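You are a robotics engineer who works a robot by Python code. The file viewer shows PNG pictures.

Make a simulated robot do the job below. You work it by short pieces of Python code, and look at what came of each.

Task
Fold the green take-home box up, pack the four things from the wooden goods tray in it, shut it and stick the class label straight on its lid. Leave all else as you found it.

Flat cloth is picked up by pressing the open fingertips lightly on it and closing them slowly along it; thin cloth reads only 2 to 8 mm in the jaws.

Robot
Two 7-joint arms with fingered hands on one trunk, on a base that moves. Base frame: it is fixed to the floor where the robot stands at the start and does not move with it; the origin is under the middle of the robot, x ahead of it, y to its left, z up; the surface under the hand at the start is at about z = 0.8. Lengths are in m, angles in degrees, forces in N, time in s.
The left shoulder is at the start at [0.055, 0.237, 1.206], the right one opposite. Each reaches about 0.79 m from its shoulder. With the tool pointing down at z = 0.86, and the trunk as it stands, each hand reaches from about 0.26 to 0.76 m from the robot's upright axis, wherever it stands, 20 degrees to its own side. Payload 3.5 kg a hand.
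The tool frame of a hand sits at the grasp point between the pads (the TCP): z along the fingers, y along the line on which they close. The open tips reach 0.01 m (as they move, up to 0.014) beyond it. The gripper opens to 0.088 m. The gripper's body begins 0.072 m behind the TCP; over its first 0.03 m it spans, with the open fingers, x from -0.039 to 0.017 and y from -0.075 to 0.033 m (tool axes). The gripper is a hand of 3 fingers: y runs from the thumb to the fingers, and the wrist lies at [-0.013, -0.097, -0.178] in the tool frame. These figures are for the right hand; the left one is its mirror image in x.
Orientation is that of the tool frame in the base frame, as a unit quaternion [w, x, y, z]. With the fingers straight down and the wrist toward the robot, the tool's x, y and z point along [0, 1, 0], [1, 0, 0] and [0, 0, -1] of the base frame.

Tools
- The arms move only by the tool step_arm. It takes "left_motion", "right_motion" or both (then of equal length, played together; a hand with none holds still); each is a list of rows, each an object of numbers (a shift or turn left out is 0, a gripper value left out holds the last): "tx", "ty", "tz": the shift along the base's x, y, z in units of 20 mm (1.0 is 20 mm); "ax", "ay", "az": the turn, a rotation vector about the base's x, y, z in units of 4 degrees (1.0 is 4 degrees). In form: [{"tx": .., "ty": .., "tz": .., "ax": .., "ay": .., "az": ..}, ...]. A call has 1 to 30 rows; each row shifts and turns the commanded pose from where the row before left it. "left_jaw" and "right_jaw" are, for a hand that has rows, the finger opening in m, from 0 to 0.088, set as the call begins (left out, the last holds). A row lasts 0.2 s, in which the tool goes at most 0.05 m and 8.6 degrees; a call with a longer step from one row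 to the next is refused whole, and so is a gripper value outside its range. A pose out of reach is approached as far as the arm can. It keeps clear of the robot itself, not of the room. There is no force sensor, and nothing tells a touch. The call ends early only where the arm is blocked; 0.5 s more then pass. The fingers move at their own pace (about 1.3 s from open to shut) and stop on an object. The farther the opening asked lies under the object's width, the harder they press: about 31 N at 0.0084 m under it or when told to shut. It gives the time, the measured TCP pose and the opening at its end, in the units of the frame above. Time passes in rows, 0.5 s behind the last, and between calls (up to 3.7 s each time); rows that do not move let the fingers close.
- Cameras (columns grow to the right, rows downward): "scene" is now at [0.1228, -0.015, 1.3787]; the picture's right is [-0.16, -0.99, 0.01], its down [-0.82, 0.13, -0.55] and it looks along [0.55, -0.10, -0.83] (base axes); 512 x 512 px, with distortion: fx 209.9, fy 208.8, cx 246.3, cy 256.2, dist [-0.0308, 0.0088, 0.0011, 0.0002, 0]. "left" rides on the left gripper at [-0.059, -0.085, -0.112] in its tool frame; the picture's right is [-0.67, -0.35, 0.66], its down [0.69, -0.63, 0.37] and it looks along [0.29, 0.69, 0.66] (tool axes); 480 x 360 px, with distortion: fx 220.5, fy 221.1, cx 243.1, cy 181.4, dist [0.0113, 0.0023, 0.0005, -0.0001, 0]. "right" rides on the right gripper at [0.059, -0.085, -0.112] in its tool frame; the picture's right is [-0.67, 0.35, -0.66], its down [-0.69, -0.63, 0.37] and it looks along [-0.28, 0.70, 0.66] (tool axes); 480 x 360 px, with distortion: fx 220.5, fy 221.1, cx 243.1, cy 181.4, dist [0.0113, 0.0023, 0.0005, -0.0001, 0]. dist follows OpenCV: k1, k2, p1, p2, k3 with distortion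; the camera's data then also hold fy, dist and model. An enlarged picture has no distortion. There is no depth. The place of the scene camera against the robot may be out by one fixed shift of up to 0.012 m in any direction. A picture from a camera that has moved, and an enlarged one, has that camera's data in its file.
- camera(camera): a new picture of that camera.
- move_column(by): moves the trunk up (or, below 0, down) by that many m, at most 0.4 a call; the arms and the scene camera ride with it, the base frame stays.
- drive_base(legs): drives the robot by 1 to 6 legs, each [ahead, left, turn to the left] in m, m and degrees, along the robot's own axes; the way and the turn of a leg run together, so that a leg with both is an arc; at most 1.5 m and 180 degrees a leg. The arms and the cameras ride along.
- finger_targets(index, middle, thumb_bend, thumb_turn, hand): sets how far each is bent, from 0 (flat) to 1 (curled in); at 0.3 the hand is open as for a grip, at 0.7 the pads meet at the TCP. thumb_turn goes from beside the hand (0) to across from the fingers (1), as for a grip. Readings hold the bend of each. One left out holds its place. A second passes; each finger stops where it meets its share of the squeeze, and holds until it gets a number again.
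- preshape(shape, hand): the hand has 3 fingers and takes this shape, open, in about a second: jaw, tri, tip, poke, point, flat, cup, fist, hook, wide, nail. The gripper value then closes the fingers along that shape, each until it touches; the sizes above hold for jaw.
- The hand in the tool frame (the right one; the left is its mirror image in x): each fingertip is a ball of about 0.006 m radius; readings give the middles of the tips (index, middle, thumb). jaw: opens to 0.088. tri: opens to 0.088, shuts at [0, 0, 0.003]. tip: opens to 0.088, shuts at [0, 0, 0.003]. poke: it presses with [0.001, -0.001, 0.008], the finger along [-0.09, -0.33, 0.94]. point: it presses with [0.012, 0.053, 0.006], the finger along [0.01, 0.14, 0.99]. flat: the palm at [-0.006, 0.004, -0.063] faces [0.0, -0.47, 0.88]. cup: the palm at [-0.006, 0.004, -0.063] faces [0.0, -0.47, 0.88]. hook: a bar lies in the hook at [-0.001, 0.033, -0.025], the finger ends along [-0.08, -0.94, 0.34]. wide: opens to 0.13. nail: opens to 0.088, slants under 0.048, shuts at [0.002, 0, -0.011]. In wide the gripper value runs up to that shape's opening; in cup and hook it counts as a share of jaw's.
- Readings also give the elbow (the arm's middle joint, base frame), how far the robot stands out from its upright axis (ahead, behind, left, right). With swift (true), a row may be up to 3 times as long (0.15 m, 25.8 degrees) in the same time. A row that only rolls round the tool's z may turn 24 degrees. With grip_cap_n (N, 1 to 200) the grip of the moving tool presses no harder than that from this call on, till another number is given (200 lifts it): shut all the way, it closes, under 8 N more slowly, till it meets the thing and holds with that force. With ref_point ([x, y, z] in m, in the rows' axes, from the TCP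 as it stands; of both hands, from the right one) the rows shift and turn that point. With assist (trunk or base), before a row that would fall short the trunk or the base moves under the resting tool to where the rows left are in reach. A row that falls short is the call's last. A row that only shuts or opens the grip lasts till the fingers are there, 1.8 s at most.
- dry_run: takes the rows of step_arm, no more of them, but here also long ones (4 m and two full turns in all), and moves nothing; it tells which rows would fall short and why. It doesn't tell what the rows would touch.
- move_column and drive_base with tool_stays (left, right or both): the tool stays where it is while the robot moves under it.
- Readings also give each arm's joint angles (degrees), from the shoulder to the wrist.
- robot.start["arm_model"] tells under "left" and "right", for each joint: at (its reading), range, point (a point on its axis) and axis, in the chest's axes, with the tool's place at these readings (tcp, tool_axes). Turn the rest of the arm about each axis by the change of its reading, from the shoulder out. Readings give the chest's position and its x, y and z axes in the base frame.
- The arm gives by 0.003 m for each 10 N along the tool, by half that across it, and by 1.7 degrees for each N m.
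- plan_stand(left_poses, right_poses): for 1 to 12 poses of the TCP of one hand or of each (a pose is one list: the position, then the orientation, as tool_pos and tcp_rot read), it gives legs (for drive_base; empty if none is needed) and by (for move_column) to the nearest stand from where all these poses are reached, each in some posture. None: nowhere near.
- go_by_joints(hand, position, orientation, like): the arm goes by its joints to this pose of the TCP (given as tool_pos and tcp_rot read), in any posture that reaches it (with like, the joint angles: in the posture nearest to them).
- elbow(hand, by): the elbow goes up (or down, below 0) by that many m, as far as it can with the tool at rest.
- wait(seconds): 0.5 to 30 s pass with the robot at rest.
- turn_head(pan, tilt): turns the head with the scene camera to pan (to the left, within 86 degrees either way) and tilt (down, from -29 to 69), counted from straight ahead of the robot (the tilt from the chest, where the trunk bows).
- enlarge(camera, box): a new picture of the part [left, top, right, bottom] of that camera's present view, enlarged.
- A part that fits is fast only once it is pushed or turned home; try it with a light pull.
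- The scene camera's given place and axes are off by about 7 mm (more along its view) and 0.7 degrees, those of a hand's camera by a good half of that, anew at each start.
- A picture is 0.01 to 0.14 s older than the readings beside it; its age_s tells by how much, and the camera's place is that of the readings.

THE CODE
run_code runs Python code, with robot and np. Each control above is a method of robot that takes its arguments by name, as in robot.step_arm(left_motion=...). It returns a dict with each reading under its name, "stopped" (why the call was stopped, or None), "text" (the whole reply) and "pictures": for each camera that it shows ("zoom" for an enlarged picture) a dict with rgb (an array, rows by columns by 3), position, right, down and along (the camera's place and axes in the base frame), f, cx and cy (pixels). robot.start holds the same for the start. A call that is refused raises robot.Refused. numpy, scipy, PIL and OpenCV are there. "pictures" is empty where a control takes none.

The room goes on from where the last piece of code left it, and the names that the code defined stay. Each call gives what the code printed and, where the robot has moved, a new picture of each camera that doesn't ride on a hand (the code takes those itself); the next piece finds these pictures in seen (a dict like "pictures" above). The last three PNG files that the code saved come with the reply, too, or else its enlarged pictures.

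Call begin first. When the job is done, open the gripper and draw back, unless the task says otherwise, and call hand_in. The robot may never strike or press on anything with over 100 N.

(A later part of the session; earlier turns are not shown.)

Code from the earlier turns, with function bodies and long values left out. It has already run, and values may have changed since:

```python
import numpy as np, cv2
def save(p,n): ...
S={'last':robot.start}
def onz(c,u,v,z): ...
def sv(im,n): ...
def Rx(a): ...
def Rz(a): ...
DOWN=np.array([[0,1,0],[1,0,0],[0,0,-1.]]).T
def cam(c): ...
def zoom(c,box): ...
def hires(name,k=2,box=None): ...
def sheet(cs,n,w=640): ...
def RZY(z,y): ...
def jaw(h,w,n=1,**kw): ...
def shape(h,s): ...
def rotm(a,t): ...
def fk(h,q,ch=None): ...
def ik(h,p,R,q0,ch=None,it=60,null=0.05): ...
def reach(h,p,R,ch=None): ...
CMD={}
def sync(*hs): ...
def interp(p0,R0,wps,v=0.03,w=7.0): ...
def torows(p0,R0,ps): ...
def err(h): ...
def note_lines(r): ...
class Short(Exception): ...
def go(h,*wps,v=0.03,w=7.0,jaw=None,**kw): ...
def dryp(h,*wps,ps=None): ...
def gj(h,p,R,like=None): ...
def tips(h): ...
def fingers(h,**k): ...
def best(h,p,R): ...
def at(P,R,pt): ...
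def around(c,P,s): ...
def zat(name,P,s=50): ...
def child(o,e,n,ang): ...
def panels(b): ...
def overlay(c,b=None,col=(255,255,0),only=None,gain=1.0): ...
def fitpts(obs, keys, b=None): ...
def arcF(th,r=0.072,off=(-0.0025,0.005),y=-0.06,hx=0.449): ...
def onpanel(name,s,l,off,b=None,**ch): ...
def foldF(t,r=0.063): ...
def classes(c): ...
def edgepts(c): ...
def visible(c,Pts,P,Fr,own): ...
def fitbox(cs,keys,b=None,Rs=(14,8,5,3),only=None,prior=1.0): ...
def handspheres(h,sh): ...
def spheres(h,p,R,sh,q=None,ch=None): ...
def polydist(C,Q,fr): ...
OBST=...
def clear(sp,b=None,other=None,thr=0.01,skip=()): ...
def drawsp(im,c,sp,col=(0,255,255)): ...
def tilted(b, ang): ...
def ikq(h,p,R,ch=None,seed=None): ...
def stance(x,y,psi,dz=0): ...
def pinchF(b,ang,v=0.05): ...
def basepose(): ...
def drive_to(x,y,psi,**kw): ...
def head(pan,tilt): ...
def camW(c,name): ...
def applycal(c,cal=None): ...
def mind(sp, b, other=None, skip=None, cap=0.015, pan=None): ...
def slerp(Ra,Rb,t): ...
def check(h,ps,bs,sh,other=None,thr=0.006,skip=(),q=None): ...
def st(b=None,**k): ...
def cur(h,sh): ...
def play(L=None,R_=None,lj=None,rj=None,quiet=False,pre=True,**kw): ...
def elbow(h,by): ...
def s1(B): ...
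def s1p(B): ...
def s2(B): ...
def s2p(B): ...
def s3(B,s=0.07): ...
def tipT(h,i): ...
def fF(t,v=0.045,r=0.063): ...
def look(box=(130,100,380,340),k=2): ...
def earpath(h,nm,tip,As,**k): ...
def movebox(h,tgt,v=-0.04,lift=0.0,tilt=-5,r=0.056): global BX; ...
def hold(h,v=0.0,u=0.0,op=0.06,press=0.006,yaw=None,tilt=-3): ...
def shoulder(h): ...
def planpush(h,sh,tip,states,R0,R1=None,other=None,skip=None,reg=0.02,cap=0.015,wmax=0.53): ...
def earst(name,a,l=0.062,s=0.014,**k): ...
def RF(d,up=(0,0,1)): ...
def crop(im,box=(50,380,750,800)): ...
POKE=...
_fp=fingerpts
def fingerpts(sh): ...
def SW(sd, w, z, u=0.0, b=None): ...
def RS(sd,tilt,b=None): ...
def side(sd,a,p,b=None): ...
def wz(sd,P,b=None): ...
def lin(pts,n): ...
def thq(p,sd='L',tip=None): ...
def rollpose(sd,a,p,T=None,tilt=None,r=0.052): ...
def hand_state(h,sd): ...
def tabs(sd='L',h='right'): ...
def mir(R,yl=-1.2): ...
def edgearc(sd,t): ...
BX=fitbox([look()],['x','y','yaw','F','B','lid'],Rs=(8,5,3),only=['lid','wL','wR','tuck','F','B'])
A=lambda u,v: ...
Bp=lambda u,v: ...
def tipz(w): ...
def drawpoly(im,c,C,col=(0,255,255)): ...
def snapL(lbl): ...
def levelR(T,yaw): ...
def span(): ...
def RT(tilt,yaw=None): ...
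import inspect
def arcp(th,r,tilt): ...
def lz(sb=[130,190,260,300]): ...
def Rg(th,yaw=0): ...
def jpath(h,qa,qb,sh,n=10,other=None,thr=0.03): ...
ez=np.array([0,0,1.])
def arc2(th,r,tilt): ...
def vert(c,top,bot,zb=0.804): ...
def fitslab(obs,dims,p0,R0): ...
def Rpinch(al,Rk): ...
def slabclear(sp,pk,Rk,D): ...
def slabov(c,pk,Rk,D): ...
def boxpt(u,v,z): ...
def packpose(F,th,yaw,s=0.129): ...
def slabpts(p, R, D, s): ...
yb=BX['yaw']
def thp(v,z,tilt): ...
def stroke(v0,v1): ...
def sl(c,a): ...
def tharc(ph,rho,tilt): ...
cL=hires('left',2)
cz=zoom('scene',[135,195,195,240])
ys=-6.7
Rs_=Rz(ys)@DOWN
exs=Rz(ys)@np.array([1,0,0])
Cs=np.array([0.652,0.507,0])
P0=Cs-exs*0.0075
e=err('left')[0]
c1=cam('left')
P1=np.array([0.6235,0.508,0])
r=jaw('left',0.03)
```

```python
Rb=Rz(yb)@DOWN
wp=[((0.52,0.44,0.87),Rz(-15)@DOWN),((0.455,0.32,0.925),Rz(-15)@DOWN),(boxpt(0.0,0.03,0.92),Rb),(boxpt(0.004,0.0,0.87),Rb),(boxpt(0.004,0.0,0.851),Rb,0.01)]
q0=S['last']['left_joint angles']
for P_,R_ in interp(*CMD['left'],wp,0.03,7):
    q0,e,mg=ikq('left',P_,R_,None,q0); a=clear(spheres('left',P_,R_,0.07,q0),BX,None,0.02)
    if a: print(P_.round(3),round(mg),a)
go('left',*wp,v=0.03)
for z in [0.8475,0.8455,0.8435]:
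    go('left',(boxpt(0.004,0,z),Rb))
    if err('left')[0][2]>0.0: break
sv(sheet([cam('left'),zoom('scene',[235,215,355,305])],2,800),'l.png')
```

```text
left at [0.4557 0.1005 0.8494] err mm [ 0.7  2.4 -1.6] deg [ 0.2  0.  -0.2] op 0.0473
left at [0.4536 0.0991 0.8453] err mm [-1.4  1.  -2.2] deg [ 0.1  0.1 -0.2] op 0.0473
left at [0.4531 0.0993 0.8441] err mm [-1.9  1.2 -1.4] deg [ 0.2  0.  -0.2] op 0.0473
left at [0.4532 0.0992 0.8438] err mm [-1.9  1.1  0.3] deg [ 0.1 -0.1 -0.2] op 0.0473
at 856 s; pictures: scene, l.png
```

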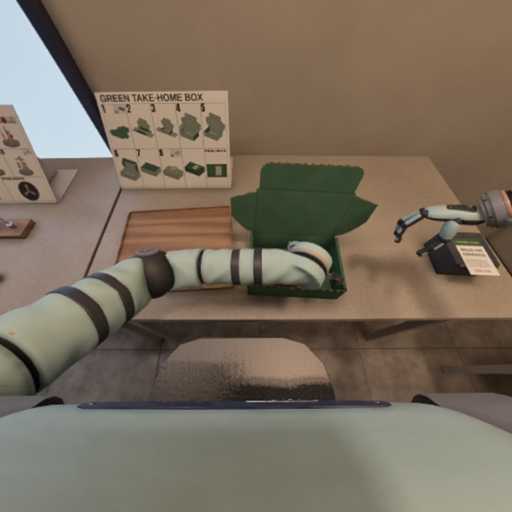

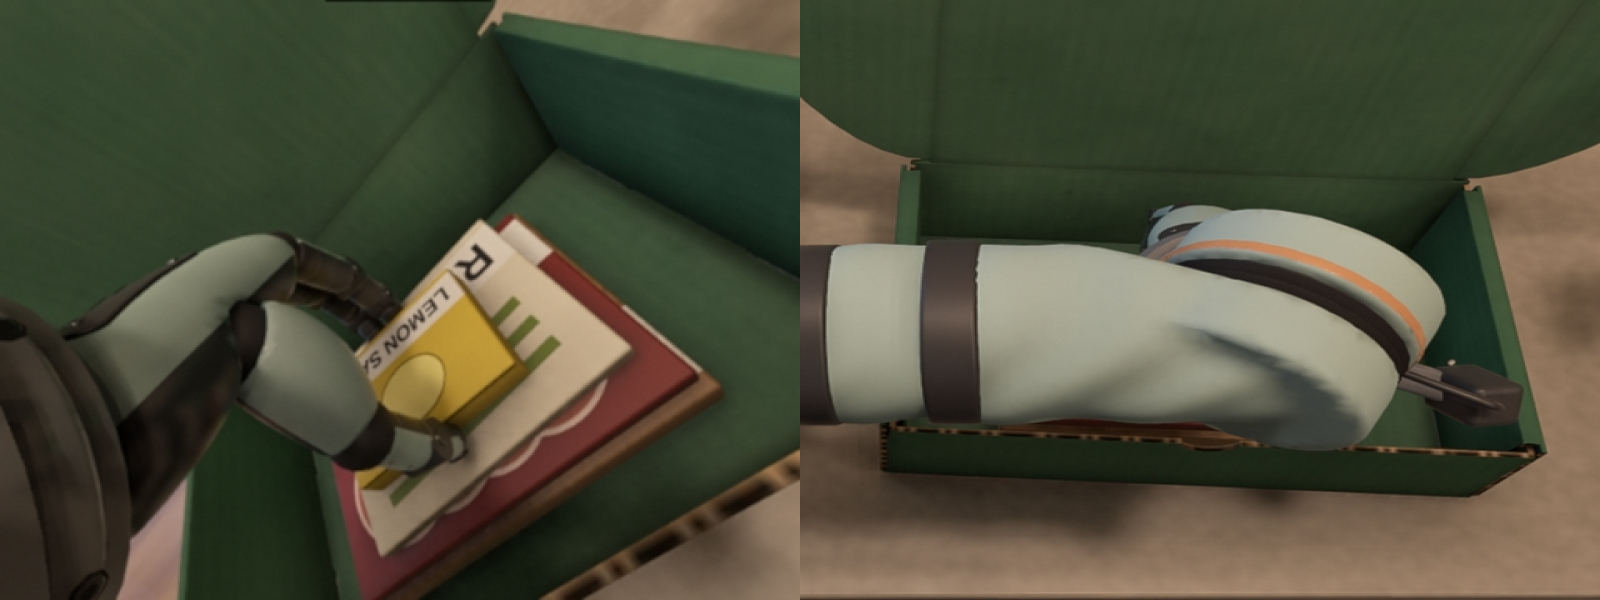

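```python
go('left',(boxpt(0.004,0,0.847),Rb),quiet=True)
jaw('left',0.07,grip_cap_n=200)
go('left',(boxpt(0.004,0,0.87),Rb,0.012),(boxpt(0.0,0.02,0.93),Rb),((0.44,0.36,0.96),Rz(-40)@DOWN),((0.45,0.45,0.96),Rz(-60)@DOWN),v=0.04)
c=look((210,140,400,320)); save(c,'z.png')
```

```text
left at [0.4491 0.4528 0.9584] err mm [-0.9  2.8 -1.6] deg [0.1 0.3 0.4] op 0.0701
at 861 s; pictures: scene, z.png
```

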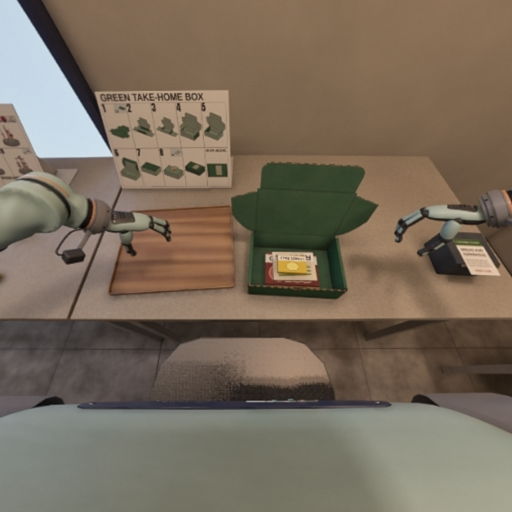

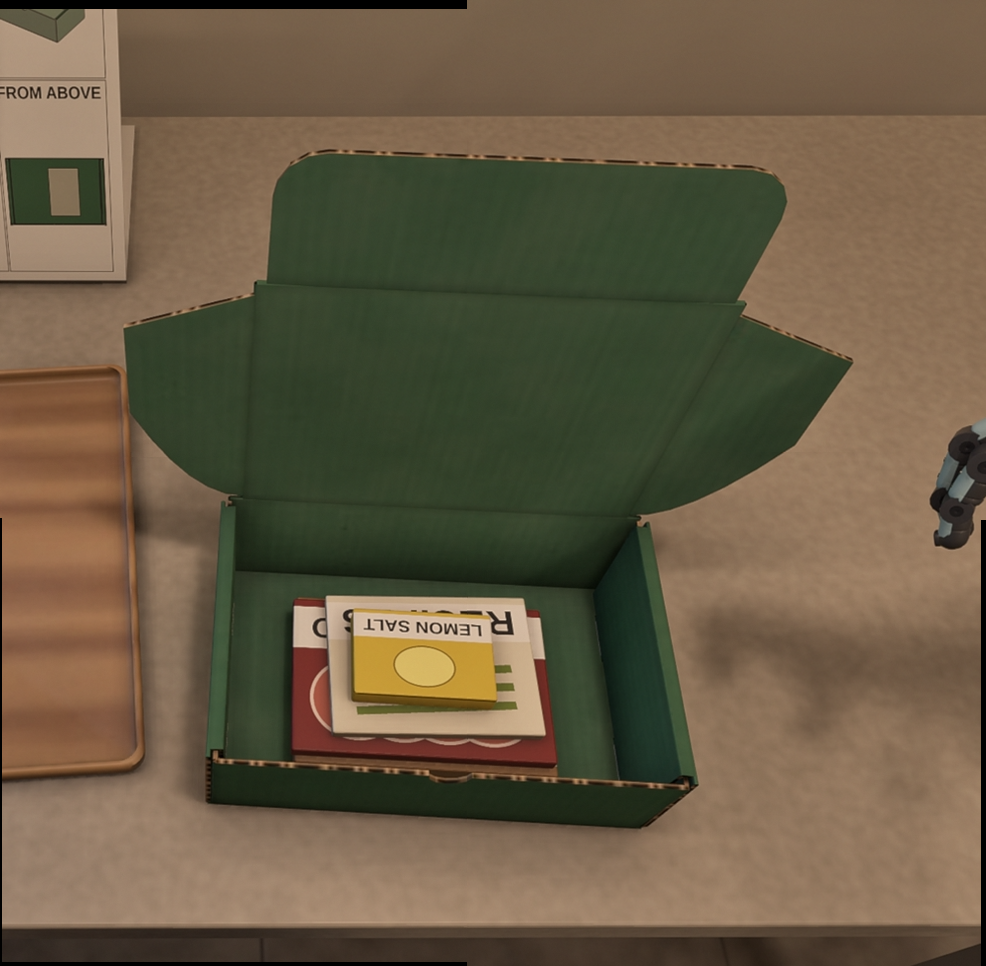

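```python
cS=c; cL=hires('left',2); cR=hires('right',2)
BX=fitbox([cS,cL,cR],['x','y','yaw','B','lid','wL','wR','tuck','F'],BX,only=['lid','wL','wR','tuck','F','B'])
sv(overlay(cS),'z.png'); sv(sheet([overlay(cL),overlay(cR)],2,800),'l.png')
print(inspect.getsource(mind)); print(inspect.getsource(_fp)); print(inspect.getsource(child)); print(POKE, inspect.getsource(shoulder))
```

```text
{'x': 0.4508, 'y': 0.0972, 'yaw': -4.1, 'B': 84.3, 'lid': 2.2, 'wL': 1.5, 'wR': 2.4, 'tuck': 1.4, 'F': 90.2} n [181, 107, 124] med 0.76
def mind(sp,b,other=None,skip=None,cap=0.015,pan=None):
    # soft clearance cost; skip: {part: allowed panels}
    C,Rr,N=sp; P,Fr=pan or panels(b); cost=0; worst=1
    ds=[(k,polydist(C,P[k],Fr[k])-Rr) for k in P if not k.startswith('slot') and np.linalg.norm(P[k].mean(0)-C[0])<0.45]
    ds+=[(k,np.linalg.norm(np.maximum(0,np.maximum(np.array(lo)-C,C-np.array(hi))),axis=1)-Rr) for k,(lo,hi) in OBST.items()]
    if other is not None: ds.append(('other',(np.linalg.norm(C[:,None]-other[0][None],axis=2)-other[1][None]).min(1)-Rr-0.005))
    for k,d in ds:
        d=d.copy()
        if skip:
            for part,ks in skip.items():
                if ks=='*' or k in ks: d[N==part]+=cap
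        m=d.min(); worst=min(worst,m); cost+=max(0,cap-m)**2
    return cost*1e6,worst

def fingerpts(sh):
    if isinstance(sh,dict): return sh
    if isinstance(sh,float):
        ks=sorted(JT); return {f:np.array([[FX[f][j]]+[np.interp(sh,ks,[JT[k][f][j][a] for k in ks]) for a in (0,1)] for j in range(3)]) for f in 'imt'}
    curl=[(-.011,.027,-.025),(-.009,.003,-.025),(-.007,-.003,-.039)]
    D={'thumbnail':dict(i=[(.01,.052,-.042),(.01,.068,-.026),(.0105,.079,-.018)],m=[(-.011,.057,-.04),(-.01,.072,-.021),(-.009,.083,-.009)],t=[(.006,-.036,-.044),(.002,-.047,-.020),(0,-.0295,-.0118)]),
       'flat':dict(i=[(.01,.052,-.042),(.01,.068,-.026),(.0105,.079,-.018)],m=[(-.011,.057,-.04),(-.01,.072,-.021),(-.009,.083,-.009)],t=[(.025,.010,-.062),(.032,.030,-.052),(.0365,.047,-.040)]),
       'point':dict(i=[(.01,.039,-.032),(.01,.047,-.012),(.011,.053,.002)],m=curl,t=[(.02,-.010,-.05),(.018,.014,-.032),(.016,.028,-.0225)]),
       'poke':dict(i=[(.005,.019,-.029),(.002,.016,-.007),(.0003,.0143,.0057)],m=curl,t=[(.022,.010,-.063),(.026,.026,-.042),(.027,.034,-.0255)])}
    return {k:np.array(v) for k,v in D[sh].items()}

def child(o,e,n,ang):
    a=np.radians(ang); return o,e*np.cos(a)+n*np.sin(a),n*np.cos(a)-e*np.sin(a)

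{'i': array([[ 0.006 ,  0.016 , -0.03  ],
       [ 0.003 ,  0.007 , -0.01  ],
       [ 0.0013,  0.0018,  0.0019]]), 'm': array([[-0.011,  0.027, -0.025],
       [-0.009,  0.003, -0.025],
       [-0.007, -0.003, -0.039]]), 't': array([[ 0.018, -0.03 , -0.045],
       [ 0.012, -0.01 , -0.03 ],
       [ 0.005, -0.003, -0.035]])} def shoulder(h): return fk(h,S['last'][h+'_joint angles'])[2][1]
at 861 s; pictures: z.png, l.png
```

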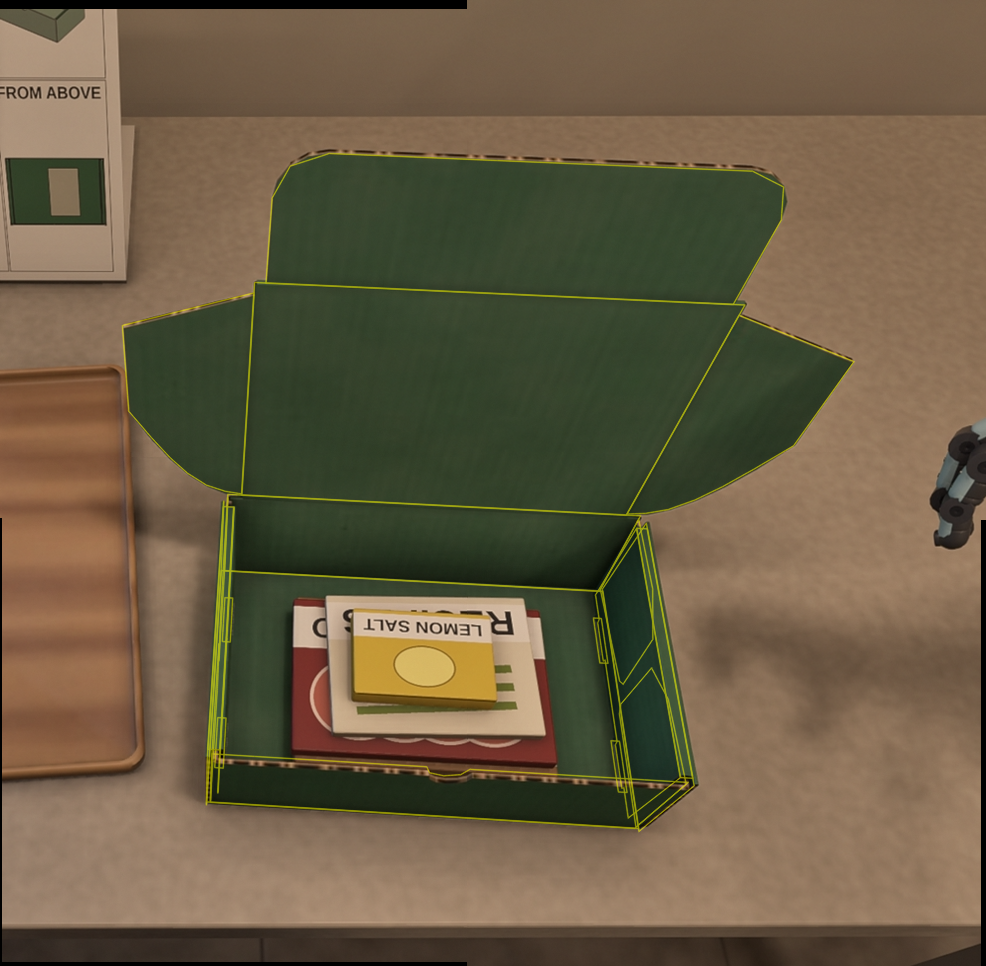

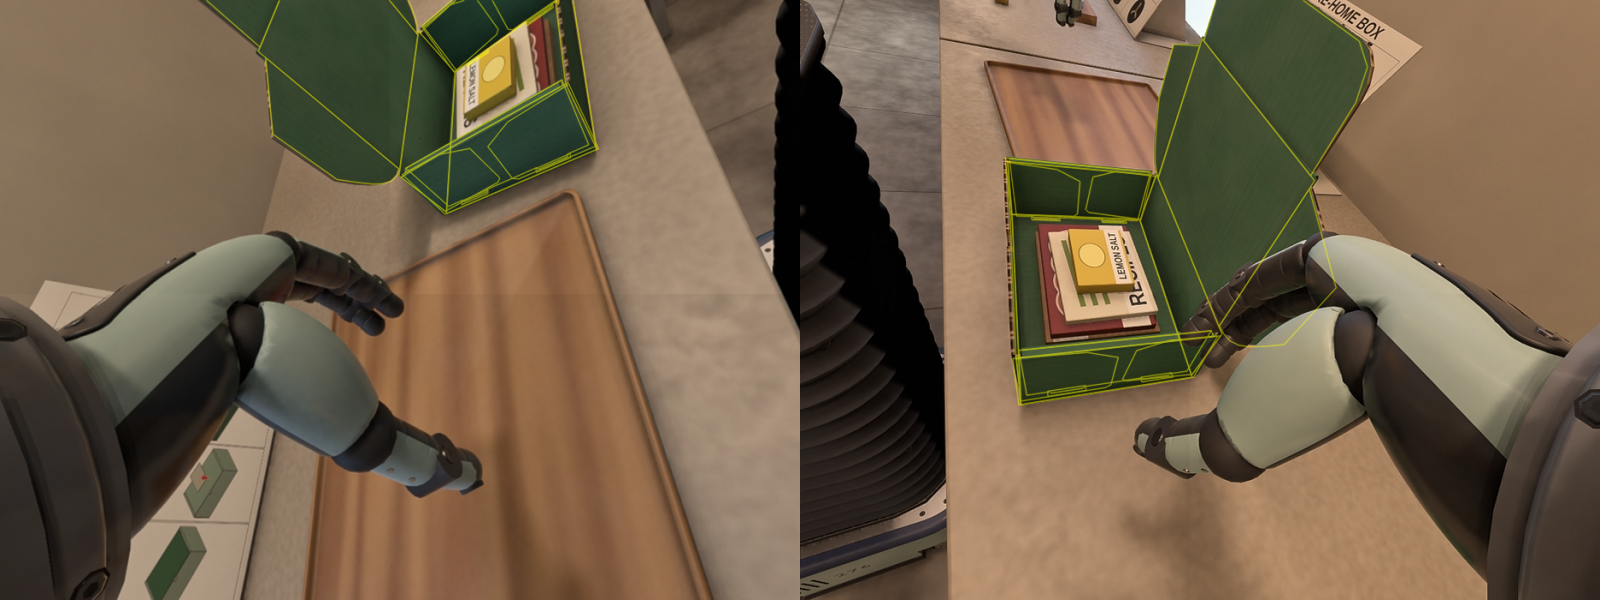

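```python
def bx_axes(b=None):
    b=b or BX; R=Rz(b['yaw']); return R[:,0],R[:,1],R[:,2]
U,V,Z=bx_axes(); yb=BX['yaw']
def goods():
    OBST['stack']=(tuple(boxpt(-0.057,-0.078,0.8)-[0.002,0,0]),tuple(boxpt(0.055,0.076,0.8335))); OBST['salt']=(tuple(boxpt(-0.026,-0.042,0.83)),tuple(boxpt(0.034,0.042,0.85)))
goods(); OBST['tray']=((0.38,0.265,0.8),(0.71,0.65,0.812)); print(OBST)
def Rside(h,beta=15,psi=0):
    s=1 if h=='left' else -1
    z=-s*V*np.cos(np.radians(beta))-Z*np.sin(np.radians(beta)); return Rz(-s*psi)@RZY(z,U)
def thumbT(h,op): t=fingerpts(float(op))['t'][2].copy(); t[0]*=(-1 if h=='left' else 1); return t
print(fingerpts(0.088),fingerpts(0.044))
# hold pose
for tilt,yw in [(15,0),(20,10),(12,15)]:
    Rh=Rz(yb)@Rx(tilt)@Rz(yw)@DOWN; ph=boxpt(-0.025,0.098,0.8125)
    q,e,mg=ikq('right',ph,Rh,None,[30,10,-50,105,30,-80,95]); print(tilt,yw,q.round(0),round(mg),clear(spheres('right',ph,Rh,0.02,q),BX,None,0.012))
Rh=Rz(yb)@Rx(15)@DOWN; SH=spheres('right',ph,Rh,0.02,q)
q0=S['last']['left_joint angles']
for phi in [0,20,40,60,80,100]:
    b=st(wL=phi); R_=Rside('left',15,10-phi*0.1); p,_=at(onpanel('wL',0.04,0.052,-0.0072,b),R_,thumbT('left',0.088))
    q0,e,mg=ikq('left',p,R_,None,q0); print(phi,p.round(3),q0.round(0),round(e,4),round(mg),clear(spheres('left',p,R_,0.088,q0),b,SH,0.012))
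```

```text
{'disp': ((0.4, -0.467, 0.8), (0.55, -0.343, 0.883)), 'tray': ((0.38, 0.265, 0.8), (0.71, 0.65, 0.812)), 'card': ((0.8, 0.28, 0.8), (1.0, 0.7, 1.08)), 'table': ((0.305, -0.52, 0.77), (1.0, 2, 0.8)), 'wall': ((1.0, -2, 0), (2, 2, 2)), 'stack': ((0.38631108358716965, 0.02351490011379448, 0.8), (0.5110676830324392, 0.16908556093744276, 0.8335)), 'salt': ((0.421813205234431, 0.057198840577049374, 0.83), (0.48768325067507756, 0.1366792602642098, 0.85))}
{'i': array([[ 0.008,  0.037, -0.032],
       [ 0.006,  0.044, -0.011],
       [ 0.005,  0.049,  0.002]]), 'm': array([[-0.011,  0.054, -0.036],
       [-0.01 ,  0.057, -0.011],
       [-0.009,  0.05 ,  0.003]]), 't': array([[ 0.006, -0.034, -0.044],
       [ 0.002, -0.045, -0.017],
       [ 0.   , -0.05 ,  0.001]])} {'i': array([[ 0.008 ,  0.0341, -0.0307],
       [ 0.006 ,  0.0319, -0.009 ],
       [ 0.005 ,  0.0281,  0.0035]]), 'm': array([[-0.011 ,  0.0455, -0.0301],
       [-0.01  ,  0.0383, -0.0064],
       [-0.009 ,  0.028 ,  0.0034]]), 't': array([[ 0.006 , -0.0337, -0.043 ],
       [ 0.002 , -0.0342, -0.0147],
       [ 0.    , -0.0283,  0.0033]])}
15 0 [ 12.  19. -45. 121.  23. -95.  91.] 23 {('m1', 'base'): 5.2, ('m2', 'base'): -1.2, ('i2', 'base'): 2.1, ('t2', 'base'): 1.1, ('t0', 'F'): 9.2, ('i1', 'eFL'): 11.6, ('i2', 'eFL'): 10.3, ('i1', 'iL'): 7.5, ('i0', 'iL'): 10.0, ('t0', 'iL'): 9.3, ('t2', 'iL'): 11.2, ('i2', 'iL'): 6.3, ('t1', 'iL'): 11.8, ('m1', 'table'): 7.7, ('m2', 'table'): 1.3, ('i2', 'table'): 4.6, ('t2', 'table'): 3.6, ('m1', 'stack'): 1.6, ('m0', 'stack'): -0.2, ('m2', 'stack'): 9.8}
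20 10 [ 14.  28. -47. 121.  25. -78.  84.] 23 {('m1', 'base'): 5.9, ('m2', 'base'): -0.9, ('i2', 'base'): 3.6, ('t2', 'base'): 0.2, ('flange', 'F'): 6.6, ('t0', 'F'): 8.6, ('i1', 'eFL'): 9.0, ('i2', 'eFL'): 7.6, ('i1', 'sL'): 11.2, ('i2', 'sL'): 9.8, ('i1', 'iL'): 5.0, ('i0', 'iL'): 8.4, ('i2', 'iL'): 3.6, ('m1', 'table'): 8.4, ('m2', 'table'): 1.6, ('i2', 'table'): 6.1, ('t2', 'table'): 2.7, ('t1', 'stack'): 12.0, ('m1', 'stack'): 5.8, ('m0', 'stack'): 3.9, ('t0', 'stack'): 11.3}
12 15 [ 18.  28. -50. 121.  27. -86.  82.] 23 {('m1', 'base'): 7.3, ('m2', 'base'): 0.1, ('i2', 'base'): 2.7, ('t2', 'base'): 0.2, ('t0', 'F'): 8.7, ('i1', 'eFL'): 5.7, ('i0', 'eFL'): 6.2, ('i2', 'eFL'): 6.5, ('i1', 'eBL'): 9.3, ('i0', 'eBL'): 8.2, ('i2', 'eBL'): 11.6, ('i1', 'sL'): 7.9, ('i0', 'sL'): 8.0, ('i2', 'sL'): 8.7, ('i0', 'pL'): 7.7, ('palm', 'pL'): 11.5, ('i1', 'iL'): 1.7, ('i0', 'iL'): 1.8, ('palm', 'iL'): 11.5, ('i2', 'iL'): 2.5, ('m1', 'table'): 9.8, ('m2', 'table'): 2.6, ('i2', 'table'): 5.2, ('t2', 'table'): 2.7, ('m1', 'stack'): 12.0, ('m0', 'stack'): 11.1}
0 [0.607 0.231 0.927] [ 35.  17. -22.  75. 106. -51.  26.] 0.0 40 {('t1', 'wL'): 5.6, ('t2', 'wL'): 0.2}
20 [0.593 0.234 0.928] [ 30.  17. -20.  82. 100. -51.  31.] 0.0 40 {('t1', 'wL'): 10.1, ('t2', 'wL'): 0.2}
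40 [0.58  0.232 0.929] [ 28.  18. -22.  87.  95. -47.  35.] 0.0 41 {('t2', 'wL'): 0.2}
60 [0.569 0.226 0.929] [ 26.  19. -25.  91.  89. -41.  40.] 0.0 42 {('t2', 'wL'): 0.2}
80 [0.561 0.216 0.93 ] [ 26.  21. -29.  94.  81. -35.  46.] 0.0 44 {('t2', 'wL'): 0.2}
100 [0.557 0.204 0.93 ] [ 26.  21. -33.  96.  72. -31.  54.] 0.0 44 {('t2', 'wL'): 0.2}
at 861 s; pictures: none, as the robot has not moved
```

```python
def Rwall(h,tilt=0):
    s=1 if h=='right' else -1
    return Rz(yb)@Rx(s*tilt)@Rz(s*90)@DOWN
ph=boxpt(-0.025,0.120,0.853); Rh=Rwall('right',3)
q,e,mg=ikq('right',ph,Rh,None,[60,20,-80,110,60,-90,30]); SH=spheres('right',ph,Rh,0.008,q); print(q.round(0),round(mg),clear(spheres('right',ph,Rh,0.035,q),BX,None,0.02))
q0=S['last']['left_joint angles']
for phi in [0,50,100]:
    b=st(wL=phi); R_=Rside('left',15,10-phi*0.1); p,_=at(onpanel('wL',0.04,0.052,-0.0072,b),R_,thumbT('left',0.088))
    q0,e,mg=ikq('left',p,R_,None,q0); print(phi,clear(spheres('left',p,R_,0.088,q0),b,SH,0.03))
def walk(h,wp,sh,b=None,other=None,thr=0.012,v=0.03,w=7,skip=()):
    q0=S['last'][h+'_joint angles']; worst={}
    for P_,R_ in interp(*CMD[h],wp,v,w):
        q0,e,mg=ikq(h,P_,R_,None,q0)
        for k,d in clear(spheres(h,P_,R_,sh,q0),b or BX,other,thr,skip).items(): worst[k]=min(d,worst.get(k,99))
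    print(h,worst,dryp(h,*wp)); return min(list(worst.values())+[99])
wp=[((0.42,0.05,0.99),Rz(yb)@Rx(20)@Rz(60)@DOWN),(ph+Z*0.07,Rh),(ph,Rh,0.015)]
walk('right',wp,0.035)
```

```text
[ 52.  44. -67. 111.  84. -56.  -1.] 33 {('i1', 'eFL'): 19.2, ('m2', 'eFL'): 15.6, ('i2', 'eFL'): 15.9, ('t2', 'eFL'): 18.1, ('i1', 'sL'): 17.0, ('m2', 'sL'): 13.4, ('i2', 'sL'): 13.7, ('i1', 'pL'): 18.5, ('m2', 'iL'): 19.6, ('i2', 'iL'): 19.9, ('t2', 'iL'): 14.1}
0 {('t1', 'wL'): 5.6, ('t0', 'wL'): 17.8, ('t2', 'wL'): 0.2}
50 {('t1', 'wL'): 14.6, ('t2', 'wL'): 0.2}
100 {('t1', 'wL'): 14.0, ('t2', 'wL'): 0.2}
right {} every row is in reach
at 861 s; pictures: scene
```

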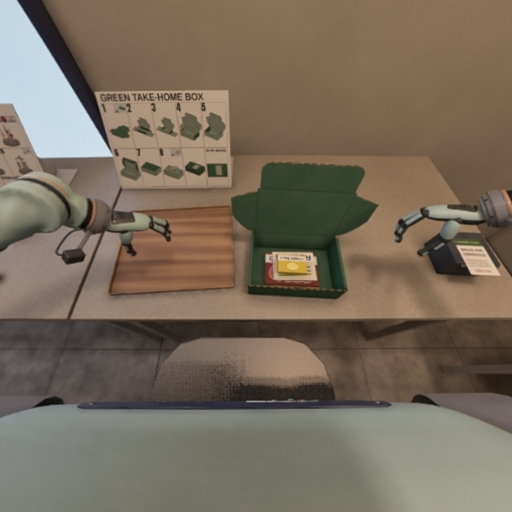

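```python
jaw('left',0.088); TL=tipT('left',2); print(TL)
def wingpose(h,phi,s=0.04,l=0.052,off=-0.0072,T=None,beta=15,psi=None,b=None):
    nm='wL' if h=='left' else 'wR'; b=st(b,**{nm:phi}); R_=Rside(h,beta,(10-phi*0.1) if psi is None else psi)
    return at(onpanel(nm,s,l,off,b),R_,thumbT(h,0.088) if T is None else T)
p0,R0=wingpose('left',0,off=-0.02)
wl=[(np.array([0.53,0.42,0.96]),slerp(CMD['left'][1],R0,0.5)),(p0+V*0.08,R0),(p0,R0,0.02)]
if walk('left',wl,0.088)>5:
    go('left',*wl,v=0.035,w=8)
    go('right',*wp,v=0.035,w=8,jaw=0.035)
    sv(sheet([overlay(cam('right')),overlay(cam('left'))],2,800),'l.png')
```

```text
[ 0.0004 -0.0508  0.0007]
left {} every row is in reach
left at [0.6201 0.2308 0.9243] err mm [ 0.6  0.2 -1.8] deg [0.3 0.2 0.1] op 0.0879
right at [0.4338 0.2191 0.8518] err mm [-0.6  0.4 -1.2] deg [-0.1  0.   0.1] op 0.0345
at 870 s; pictures: scene, l.png
```

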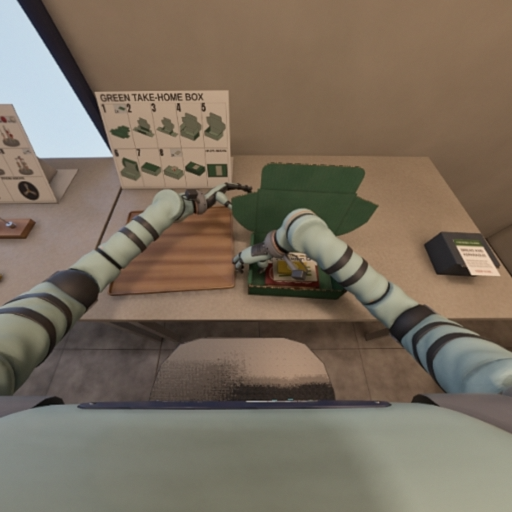

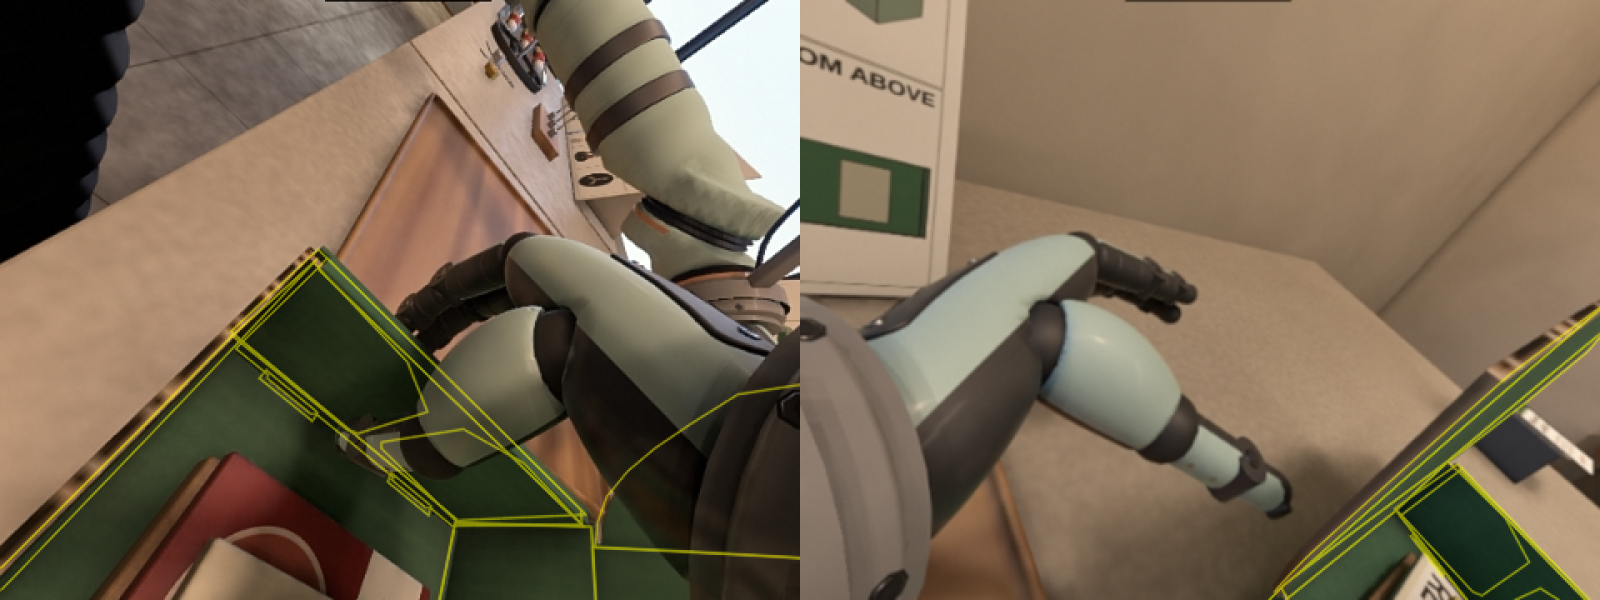

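```python
r=jaw('right',0.0,grip_cap_n=30); print(r['right_opening'])
go('right',(ph-Z*0.003,Rh),quiet=True)
go('left',*[wingpose('left',a) for a in (0,12,25,38,50)],v=0.008)
cS=look((210,140,400,320)); cL=hires('left',2)
b=fitbox([cS,cL],['B','lid','wL','tuck'],st(wL=40,lid=8),only=['lid','wL','wR','tuck','F','B'])
sv(sheet([overlay(cS,b),overlay(cL,b)],2,800),'l.png')
```

```text
0.0059
left at [0.5721 0.232  0.927 ] err mm [-1.8  2.6 -1.9] deg [ 0.3  0.  -0.2] op 0.0859
{'B': 87.1, 'lid': 4.8, 'wL': 46.4, 'tuck': 7.0} n [79, 14] med 0.75
at 875 s; pictures: scene, l.png
```

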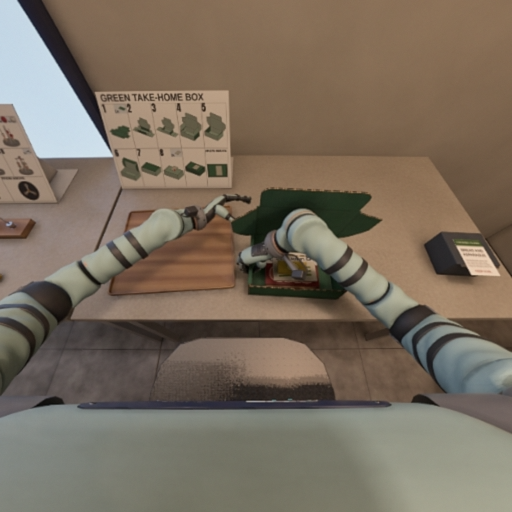

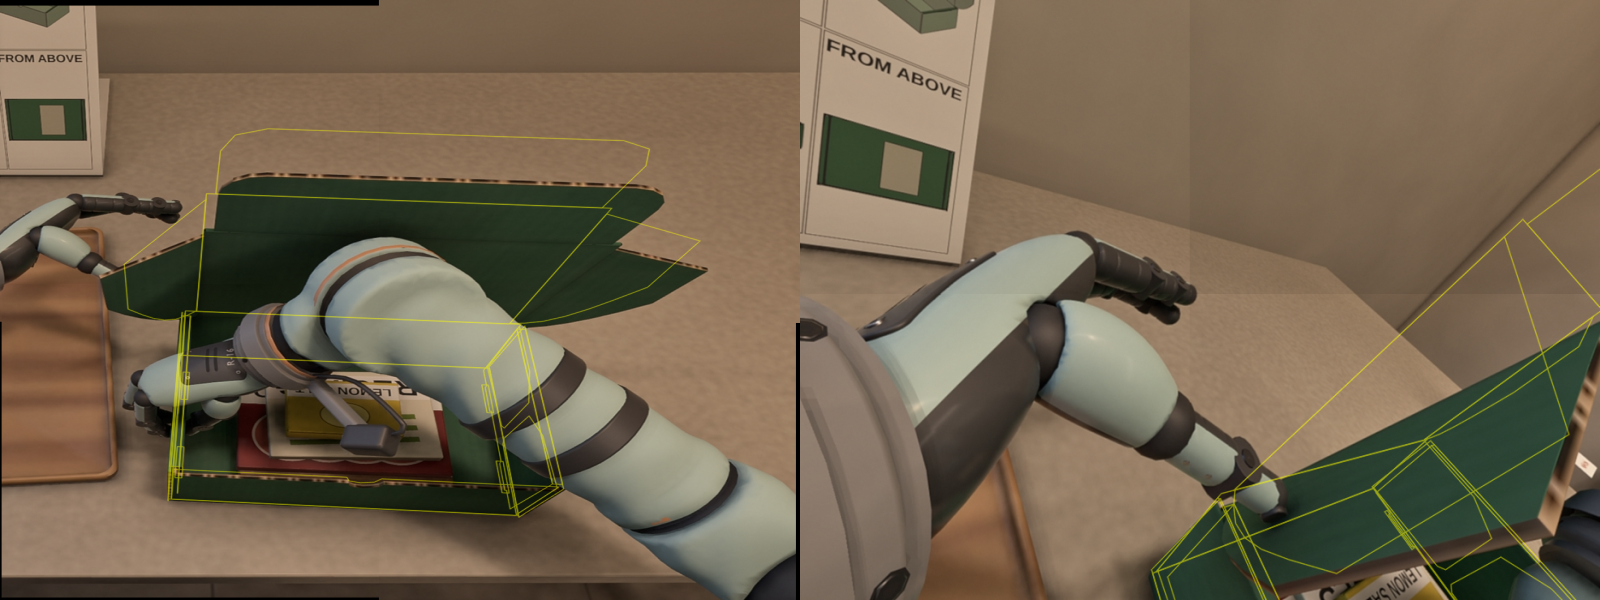

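```python
for g in [(16,20),(20,15)]:
    b=fitbox([cS,cL],['B','lid','wL','tuck'],st(wL=g[1],lid=g[0],B=88),Rs=(20,14,8,5,3),only=['lid','wL','wR','tuck','F','B'])
print(clear(cur('right',0.006),b,None,0.03),clear(cur('left',0.088),b,None,0.02))
sv(sheet([overlay(cS,b),overlay(cL,b)],2,800),'l.png')
```

```text
{'B': 90.9, 'lid': 11.2, 'wL': 26.8, 'tuck': 2.0} n [177, 43] med 0.75
{'B': 91.0, 'lid': 10.9, 'wL': 24.1, 'tuck': 24.4} n [130, 47] med 0.75
{('i1', 'eFL'): 5.6, ('i0', 'eFL'): 12.9, ('t0', 'eFL'): 19.3, ('t2', 'eFL'): 2.9, ('m1', 'eFL'): 11.6, ('i2', 'eFL'): 2.1, ('t1', 'eFL'): 8.3, ('m0', 'eFL'): 23.4, ('m2', 'eFL'): 2.1, ('i1', 'eBL'): 29.9, ('t2', 'eBL'): 23.9, ('m1', 'eBL'): 19.5, ('i2', 'eBL'): 28.5, ('t1', 'eBL'): 27.5, ('m2', 'eBL'): 15.2, ('flange', 'lid'): 21.0, ('arm', 'lid'): 10.0, ('wrist', 'lid'): 11.0, ('flange', 'tuck'): 12.2, ('arm', 'tuck'): 1.2, ('wrist', 'tuck'): 2.2, ('i1', 'sL'): 3.4, ('i0', 'sL'): 8.4, ('t0', 'sL'): 17.5, ('t2', 'sL'): 5.1, ('m1', 'sL'): 9.4, ('i2', 'sL'): -0.1, ('t1', 'sL'): 10.5, ('m0', 'sL'): 17.7, ('m2', 'sL'): -0.1, ('i1', 'pL'): 7.2, ('i0', 'pL'): 8.4, ('t0', 'pL'): 12.2, ('t2', 'pL'): 12.7, ('m1', 'pL'): 16.2, ('i2', 'pL'): 15.4, ('t1', 'pL'): 7.7, ('m0', 'pL'): 17.7, ('m2', 'pL'): 20.1, ('i1', 'iL'): 9.6, ('i0', 'iL'): 14.4, ('t0', 'iL'): 12.2, ('t2', 'iL'): -1.1, ('m1', 'iL'): 15.6, ('i2', 'iL'): 6.1, ('t1', 'iL'): 4.3, ('m0', 'iL'): 23.8, ('m2', 'iL'): 6.1} {('t1', 'wL'): 14.0, ('t2', 'wL'): 2.2}
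at 875 s; pictures: l.png
```

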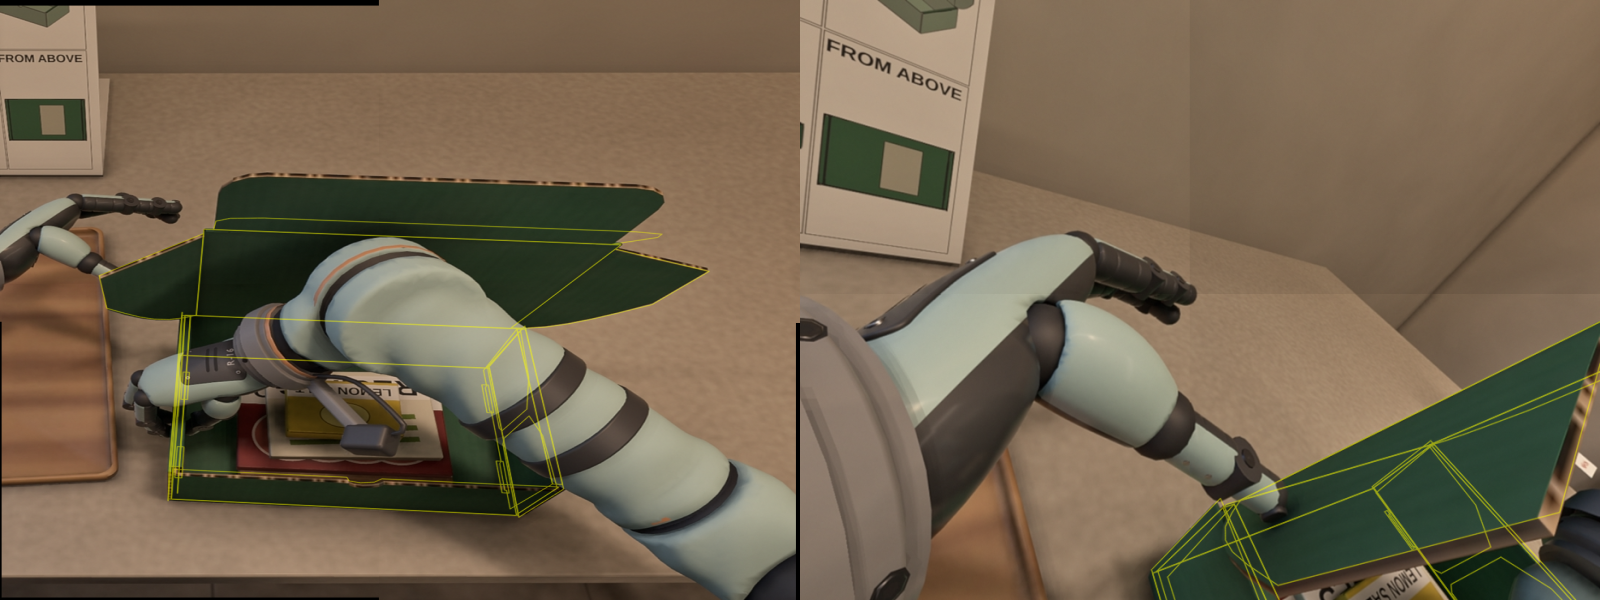

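```python
go('left',*[wingpose('left',a,b=st(B=91,lid=l_)) for a,l_ in ((40,12),(55,11.5),(70,10),(85,8))],v=0.008)
cS=look((210,140,400,320)); cL=hires('left',2)
ONLY=['lid','wL','wR','tuck','F','B']
def fitlid(cs,guesses,keys=('B','lid','wL','wR','tuck')):
    return [fitbox(cs,list(keys),st(**g),Rs=(20,14,8,5,3),only=ONLY) for g in guesses]
bs=fitlid([cS,cL],[dict(B=91,lid=8,wL=80),dict(B=89,lid=4,wL=88),dict(B=91,lid=13,wL=70)]); b=bs[0]
sv(sheet([overlay(cS,b),overlay(cL,b)],2,800),'l.png')
```

```text
left at [0.5387 0.2147 0.9184] err mm [-1.3  0.5 -2.6] deg [-0.   0.1 -0.2] op 0.0859
{'B': 89.6, 'lid': 9.5, 'wL': 81.9, 'wR': 2.6, 'tuck': 3.7} n [165, 51] med 0.31
{'B': 89.6, 'lid': 9.5, 'wL': 81.9, 'wR': 2.6, 'tuck': 30.5} n [123, 52] med 0.25
{'B': 89.3, 'lid': 10.2, 'wL': 82.0, 'wR': 2.6, 'tuck': 2.7} n [173, 44] med 0.69
at 877 s; pictures: scene, l.png
```

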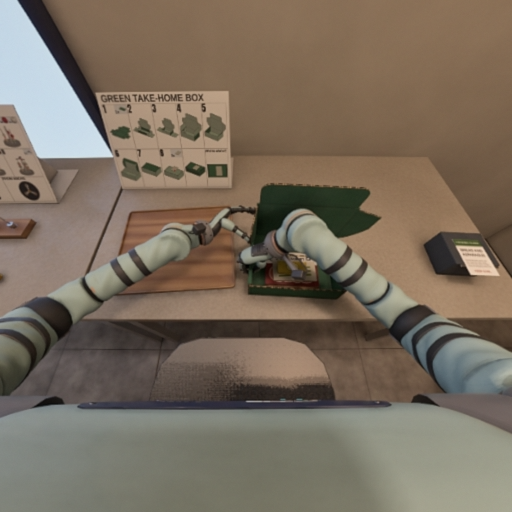

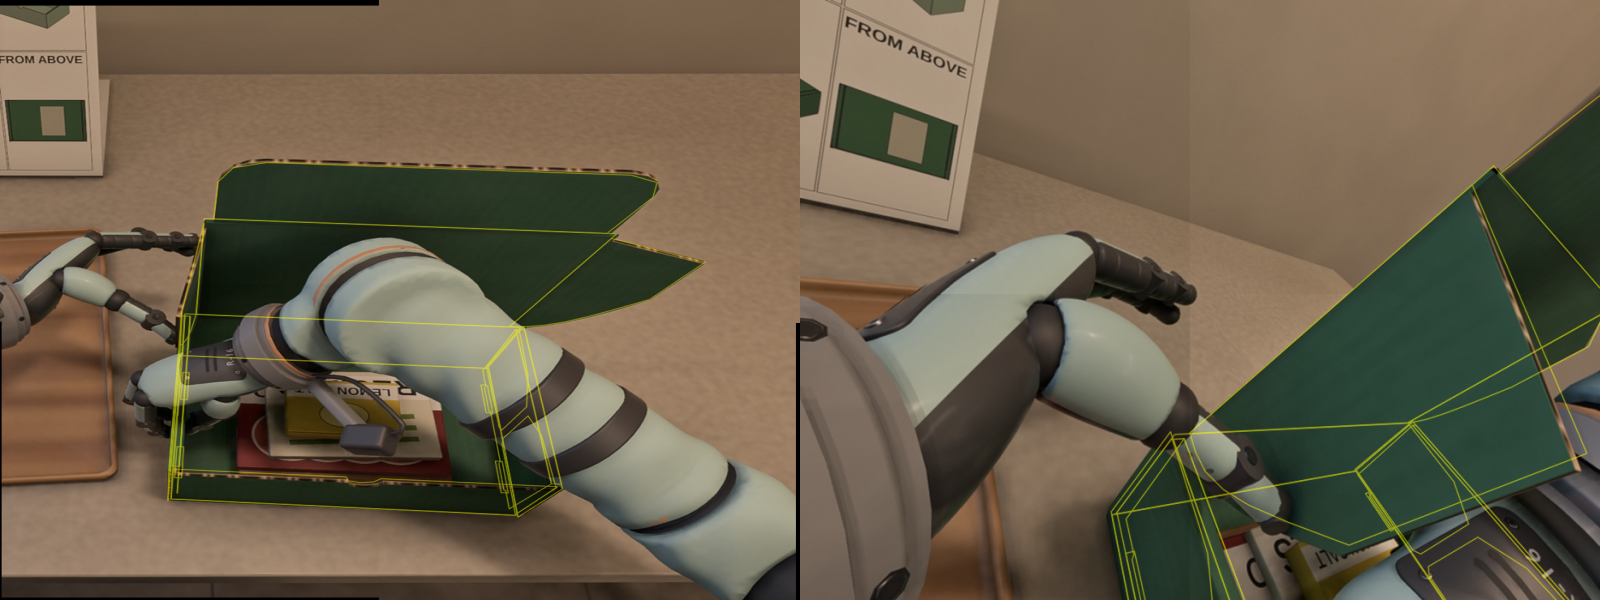

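```python
SH=cur('right',0.006)
for phi,B_,l_ in [(82,89.6,9.5),(95,89,7),(110,88,5),(120,87,3),(130,86,1)]:
    bb=st(B=B_,lid=l_,wL=phi); print(phi,{k:v for k,v in clear(SH,bb,None,0.02).items() if k[1] in ('wL','lid','tuck')})
    P_,R_=wingpose('left',phi,s=0.043,l=0.058,b=bb); print('    ',clear(spheres('left',P_,R_,0.088),bb,SH,0.02))
    P_,R_=wingpose('left',phi,s=0.043,l=0.058,b=bb,T=thumbT('left',0.044),psi=0); print('    ',clear(spheres('left',P_,R_,0.044),bb,SH,0.012))
```

```text
82 {('arm', 'lid'): 19.5, ('palm', 'wL'): 8.1, ('arm', 'tuck'): 19.2}
     {('t1', 'wL'): 15.6, ('t2', 'wL'): 0.2}
     {('i2', 'lid'): 11.9, ('i2', 'wL'): 11.9, ('t2', 'wL'): 0.2}
95 {('palm', 'wL'): 11.2, ('flange', 'wL'): 14.4}
     {('t1', 'wL'): 14.5, ('t2', 'wL'): 0.2}
     {('m2', 'lid'): 5.9, ('i2', 'lid'): 6.3, ('m2', 'wL'): 5.9, ('i2', 'wL'): 6.3, ('t2', 'wL'): 0.2}
110 {('palm', 'wL'): 19.0, ('flange', 'wL'): 6.0}
     {('t1', 'wL'): 12.4, ('t2', 'wL'): 0.2}
     {('i1', 'lid'): 9.9, ('m2', 'lid'): 5.9, ('i2', 'lid'): 6.7, ('i1', 'wL'): 9.9, ('m2', 'wL'): 7.1, ('i2', 'wL'): 9.1, ('t2', 'wL'): 0.2}
120 {('flange', 'wL'): 8.5}
     {('t1', 'wL'): 10.7, ('t2', 'wL'): 0.2}
     {('i1', 'lid'): 11.4, ('m2', 'lid'): 8.5, ('i2', 'lid'): 8.6, ('i1', 'wL'): 11.8, ('t2', 'wL'): 0.2}
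130 {('flange', 'wL'): 17.0}
     {('t0', 'lid'): 17.2, ('t1', 'wL'): 8.9, ('t0', 'wL'): 16.6, ('t2', 'wL'): 0.2}
     {('i2', 'lid'): 11.5, ('t2', 'wL'): 0.2}
at 877 s; pictures: none, as the robot has not moved
```

```python
go('left',*[wingpose('left',a,s=s_,l=l2,b=st(B=B_,lid=l_),psi=ps_) for a,B_,l_,s_,l2,ps_ in ((97,89,7,0.041,0.054,0),(110,88,5,0.042,0.056,-2),(120,87,3,0.043,0.058,-4))],v=0.008)
cS=look((210,140,400,320)); cL=hires('left',2)
bs=fitlid([cS,cL],[dict(B=87,lid=3,wL=118),dict(B=85,lid=0,wL=110),dict(B=88,lid=7,wL=122)]); b=bs[0]
sv(sheet([overlay(cS,b),overlay(cL,b)],2,800),'l.png')
```

```text
left at [0.5479 0.1935 0.932 ] err mm [-1.6  1.2 -1.7] deg [ 0.3 -0.1 -0.2] op 0.0859
{'B': 88.1, 'lid': -0.8, 'wL': 112.5, 'wR': 4.7, 'tuck': 6.3} n [191, 66] med 0.54
{'B': 88.2, 'lid': -1.0, 'wL': 111.0, 'wR': 4.7, 'tuck': 6.4} n [191, 65] med 0.53
{'B': 88.5, 'lid': 0.6, 'wL': 109.2, 'wR': 2.2, 'tuck': 0.5} n [204, 31] med 0.75
at 879 s; pictures: scene, l.png
```

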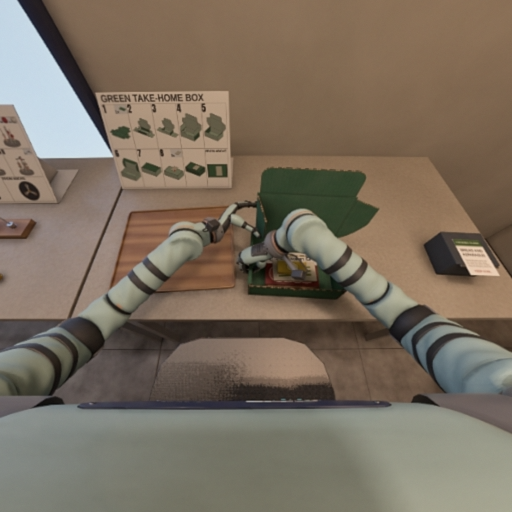

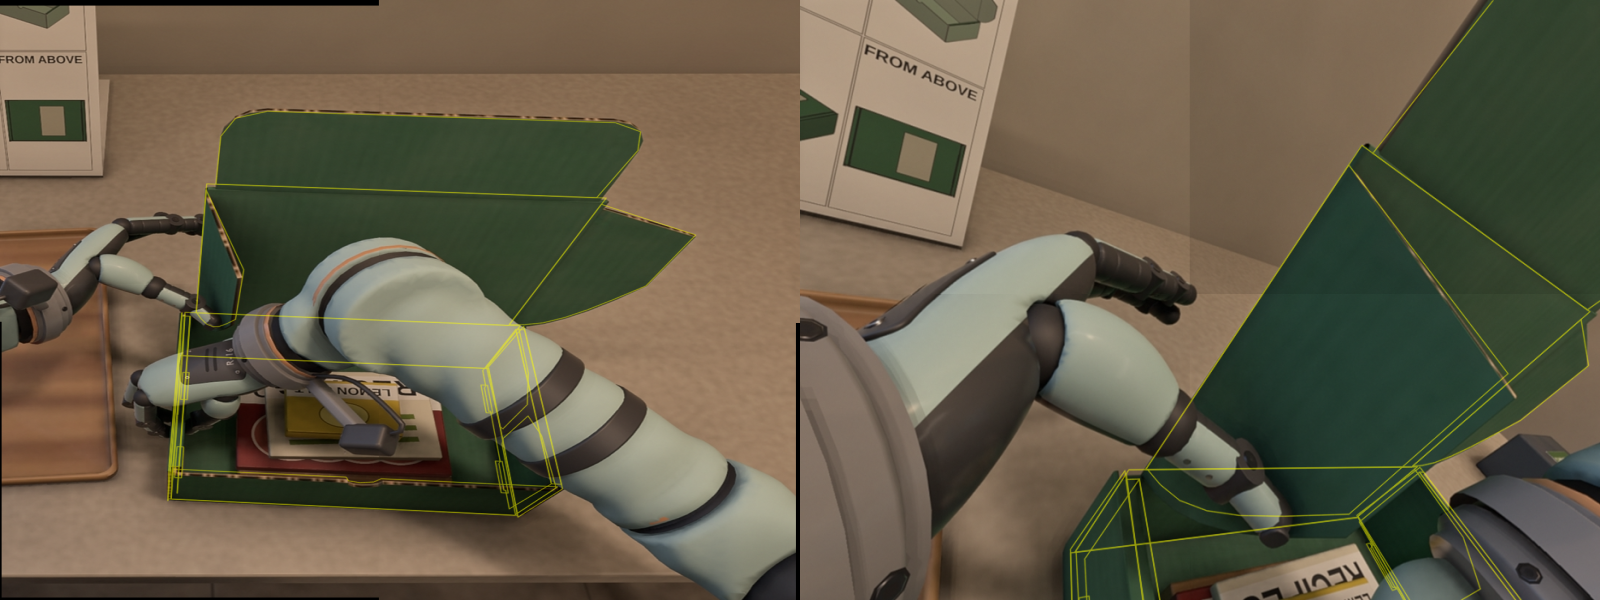

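```python
go('left',*[wingpose('left',a,s=s_,l=l2,b=st(B=B_,lid=l_),psi=ps_) for a,B_,l_,s_,l2,ps_ in ((123,87.5,-1,0.046,0.063,-6),(134,86.5,-3,0.046,0.066,-9))],v=0.006)
cS=look((210,140,400,320)); cL=hires('left',2)
bs=fitlid([cS,cL],[dict(B=87,lid=-3,wL=128),dict(B=85,lid=-5,wL=122)],keys=('B','lid','wL')); b=bs[0]
sv(sheet([overlay(cS,b),overlay(cL,b)],2,800),'l.png')
```

```text
left at [0.5594 0.1873 0.9446] err mm [-0.1  2.8 -0.9] deg [ 0.1 -0.1 -0. ] op 0.0869
{'B': 87.9, 'lid': -3.6, 'wL': 126.7} n [210, 24] med 0.67
{'B': 87.9, 'lid': -3.7, 'wL': 123.9} n [206, 23] med 0.74
at 880 s; pictures: scene, l.png
```

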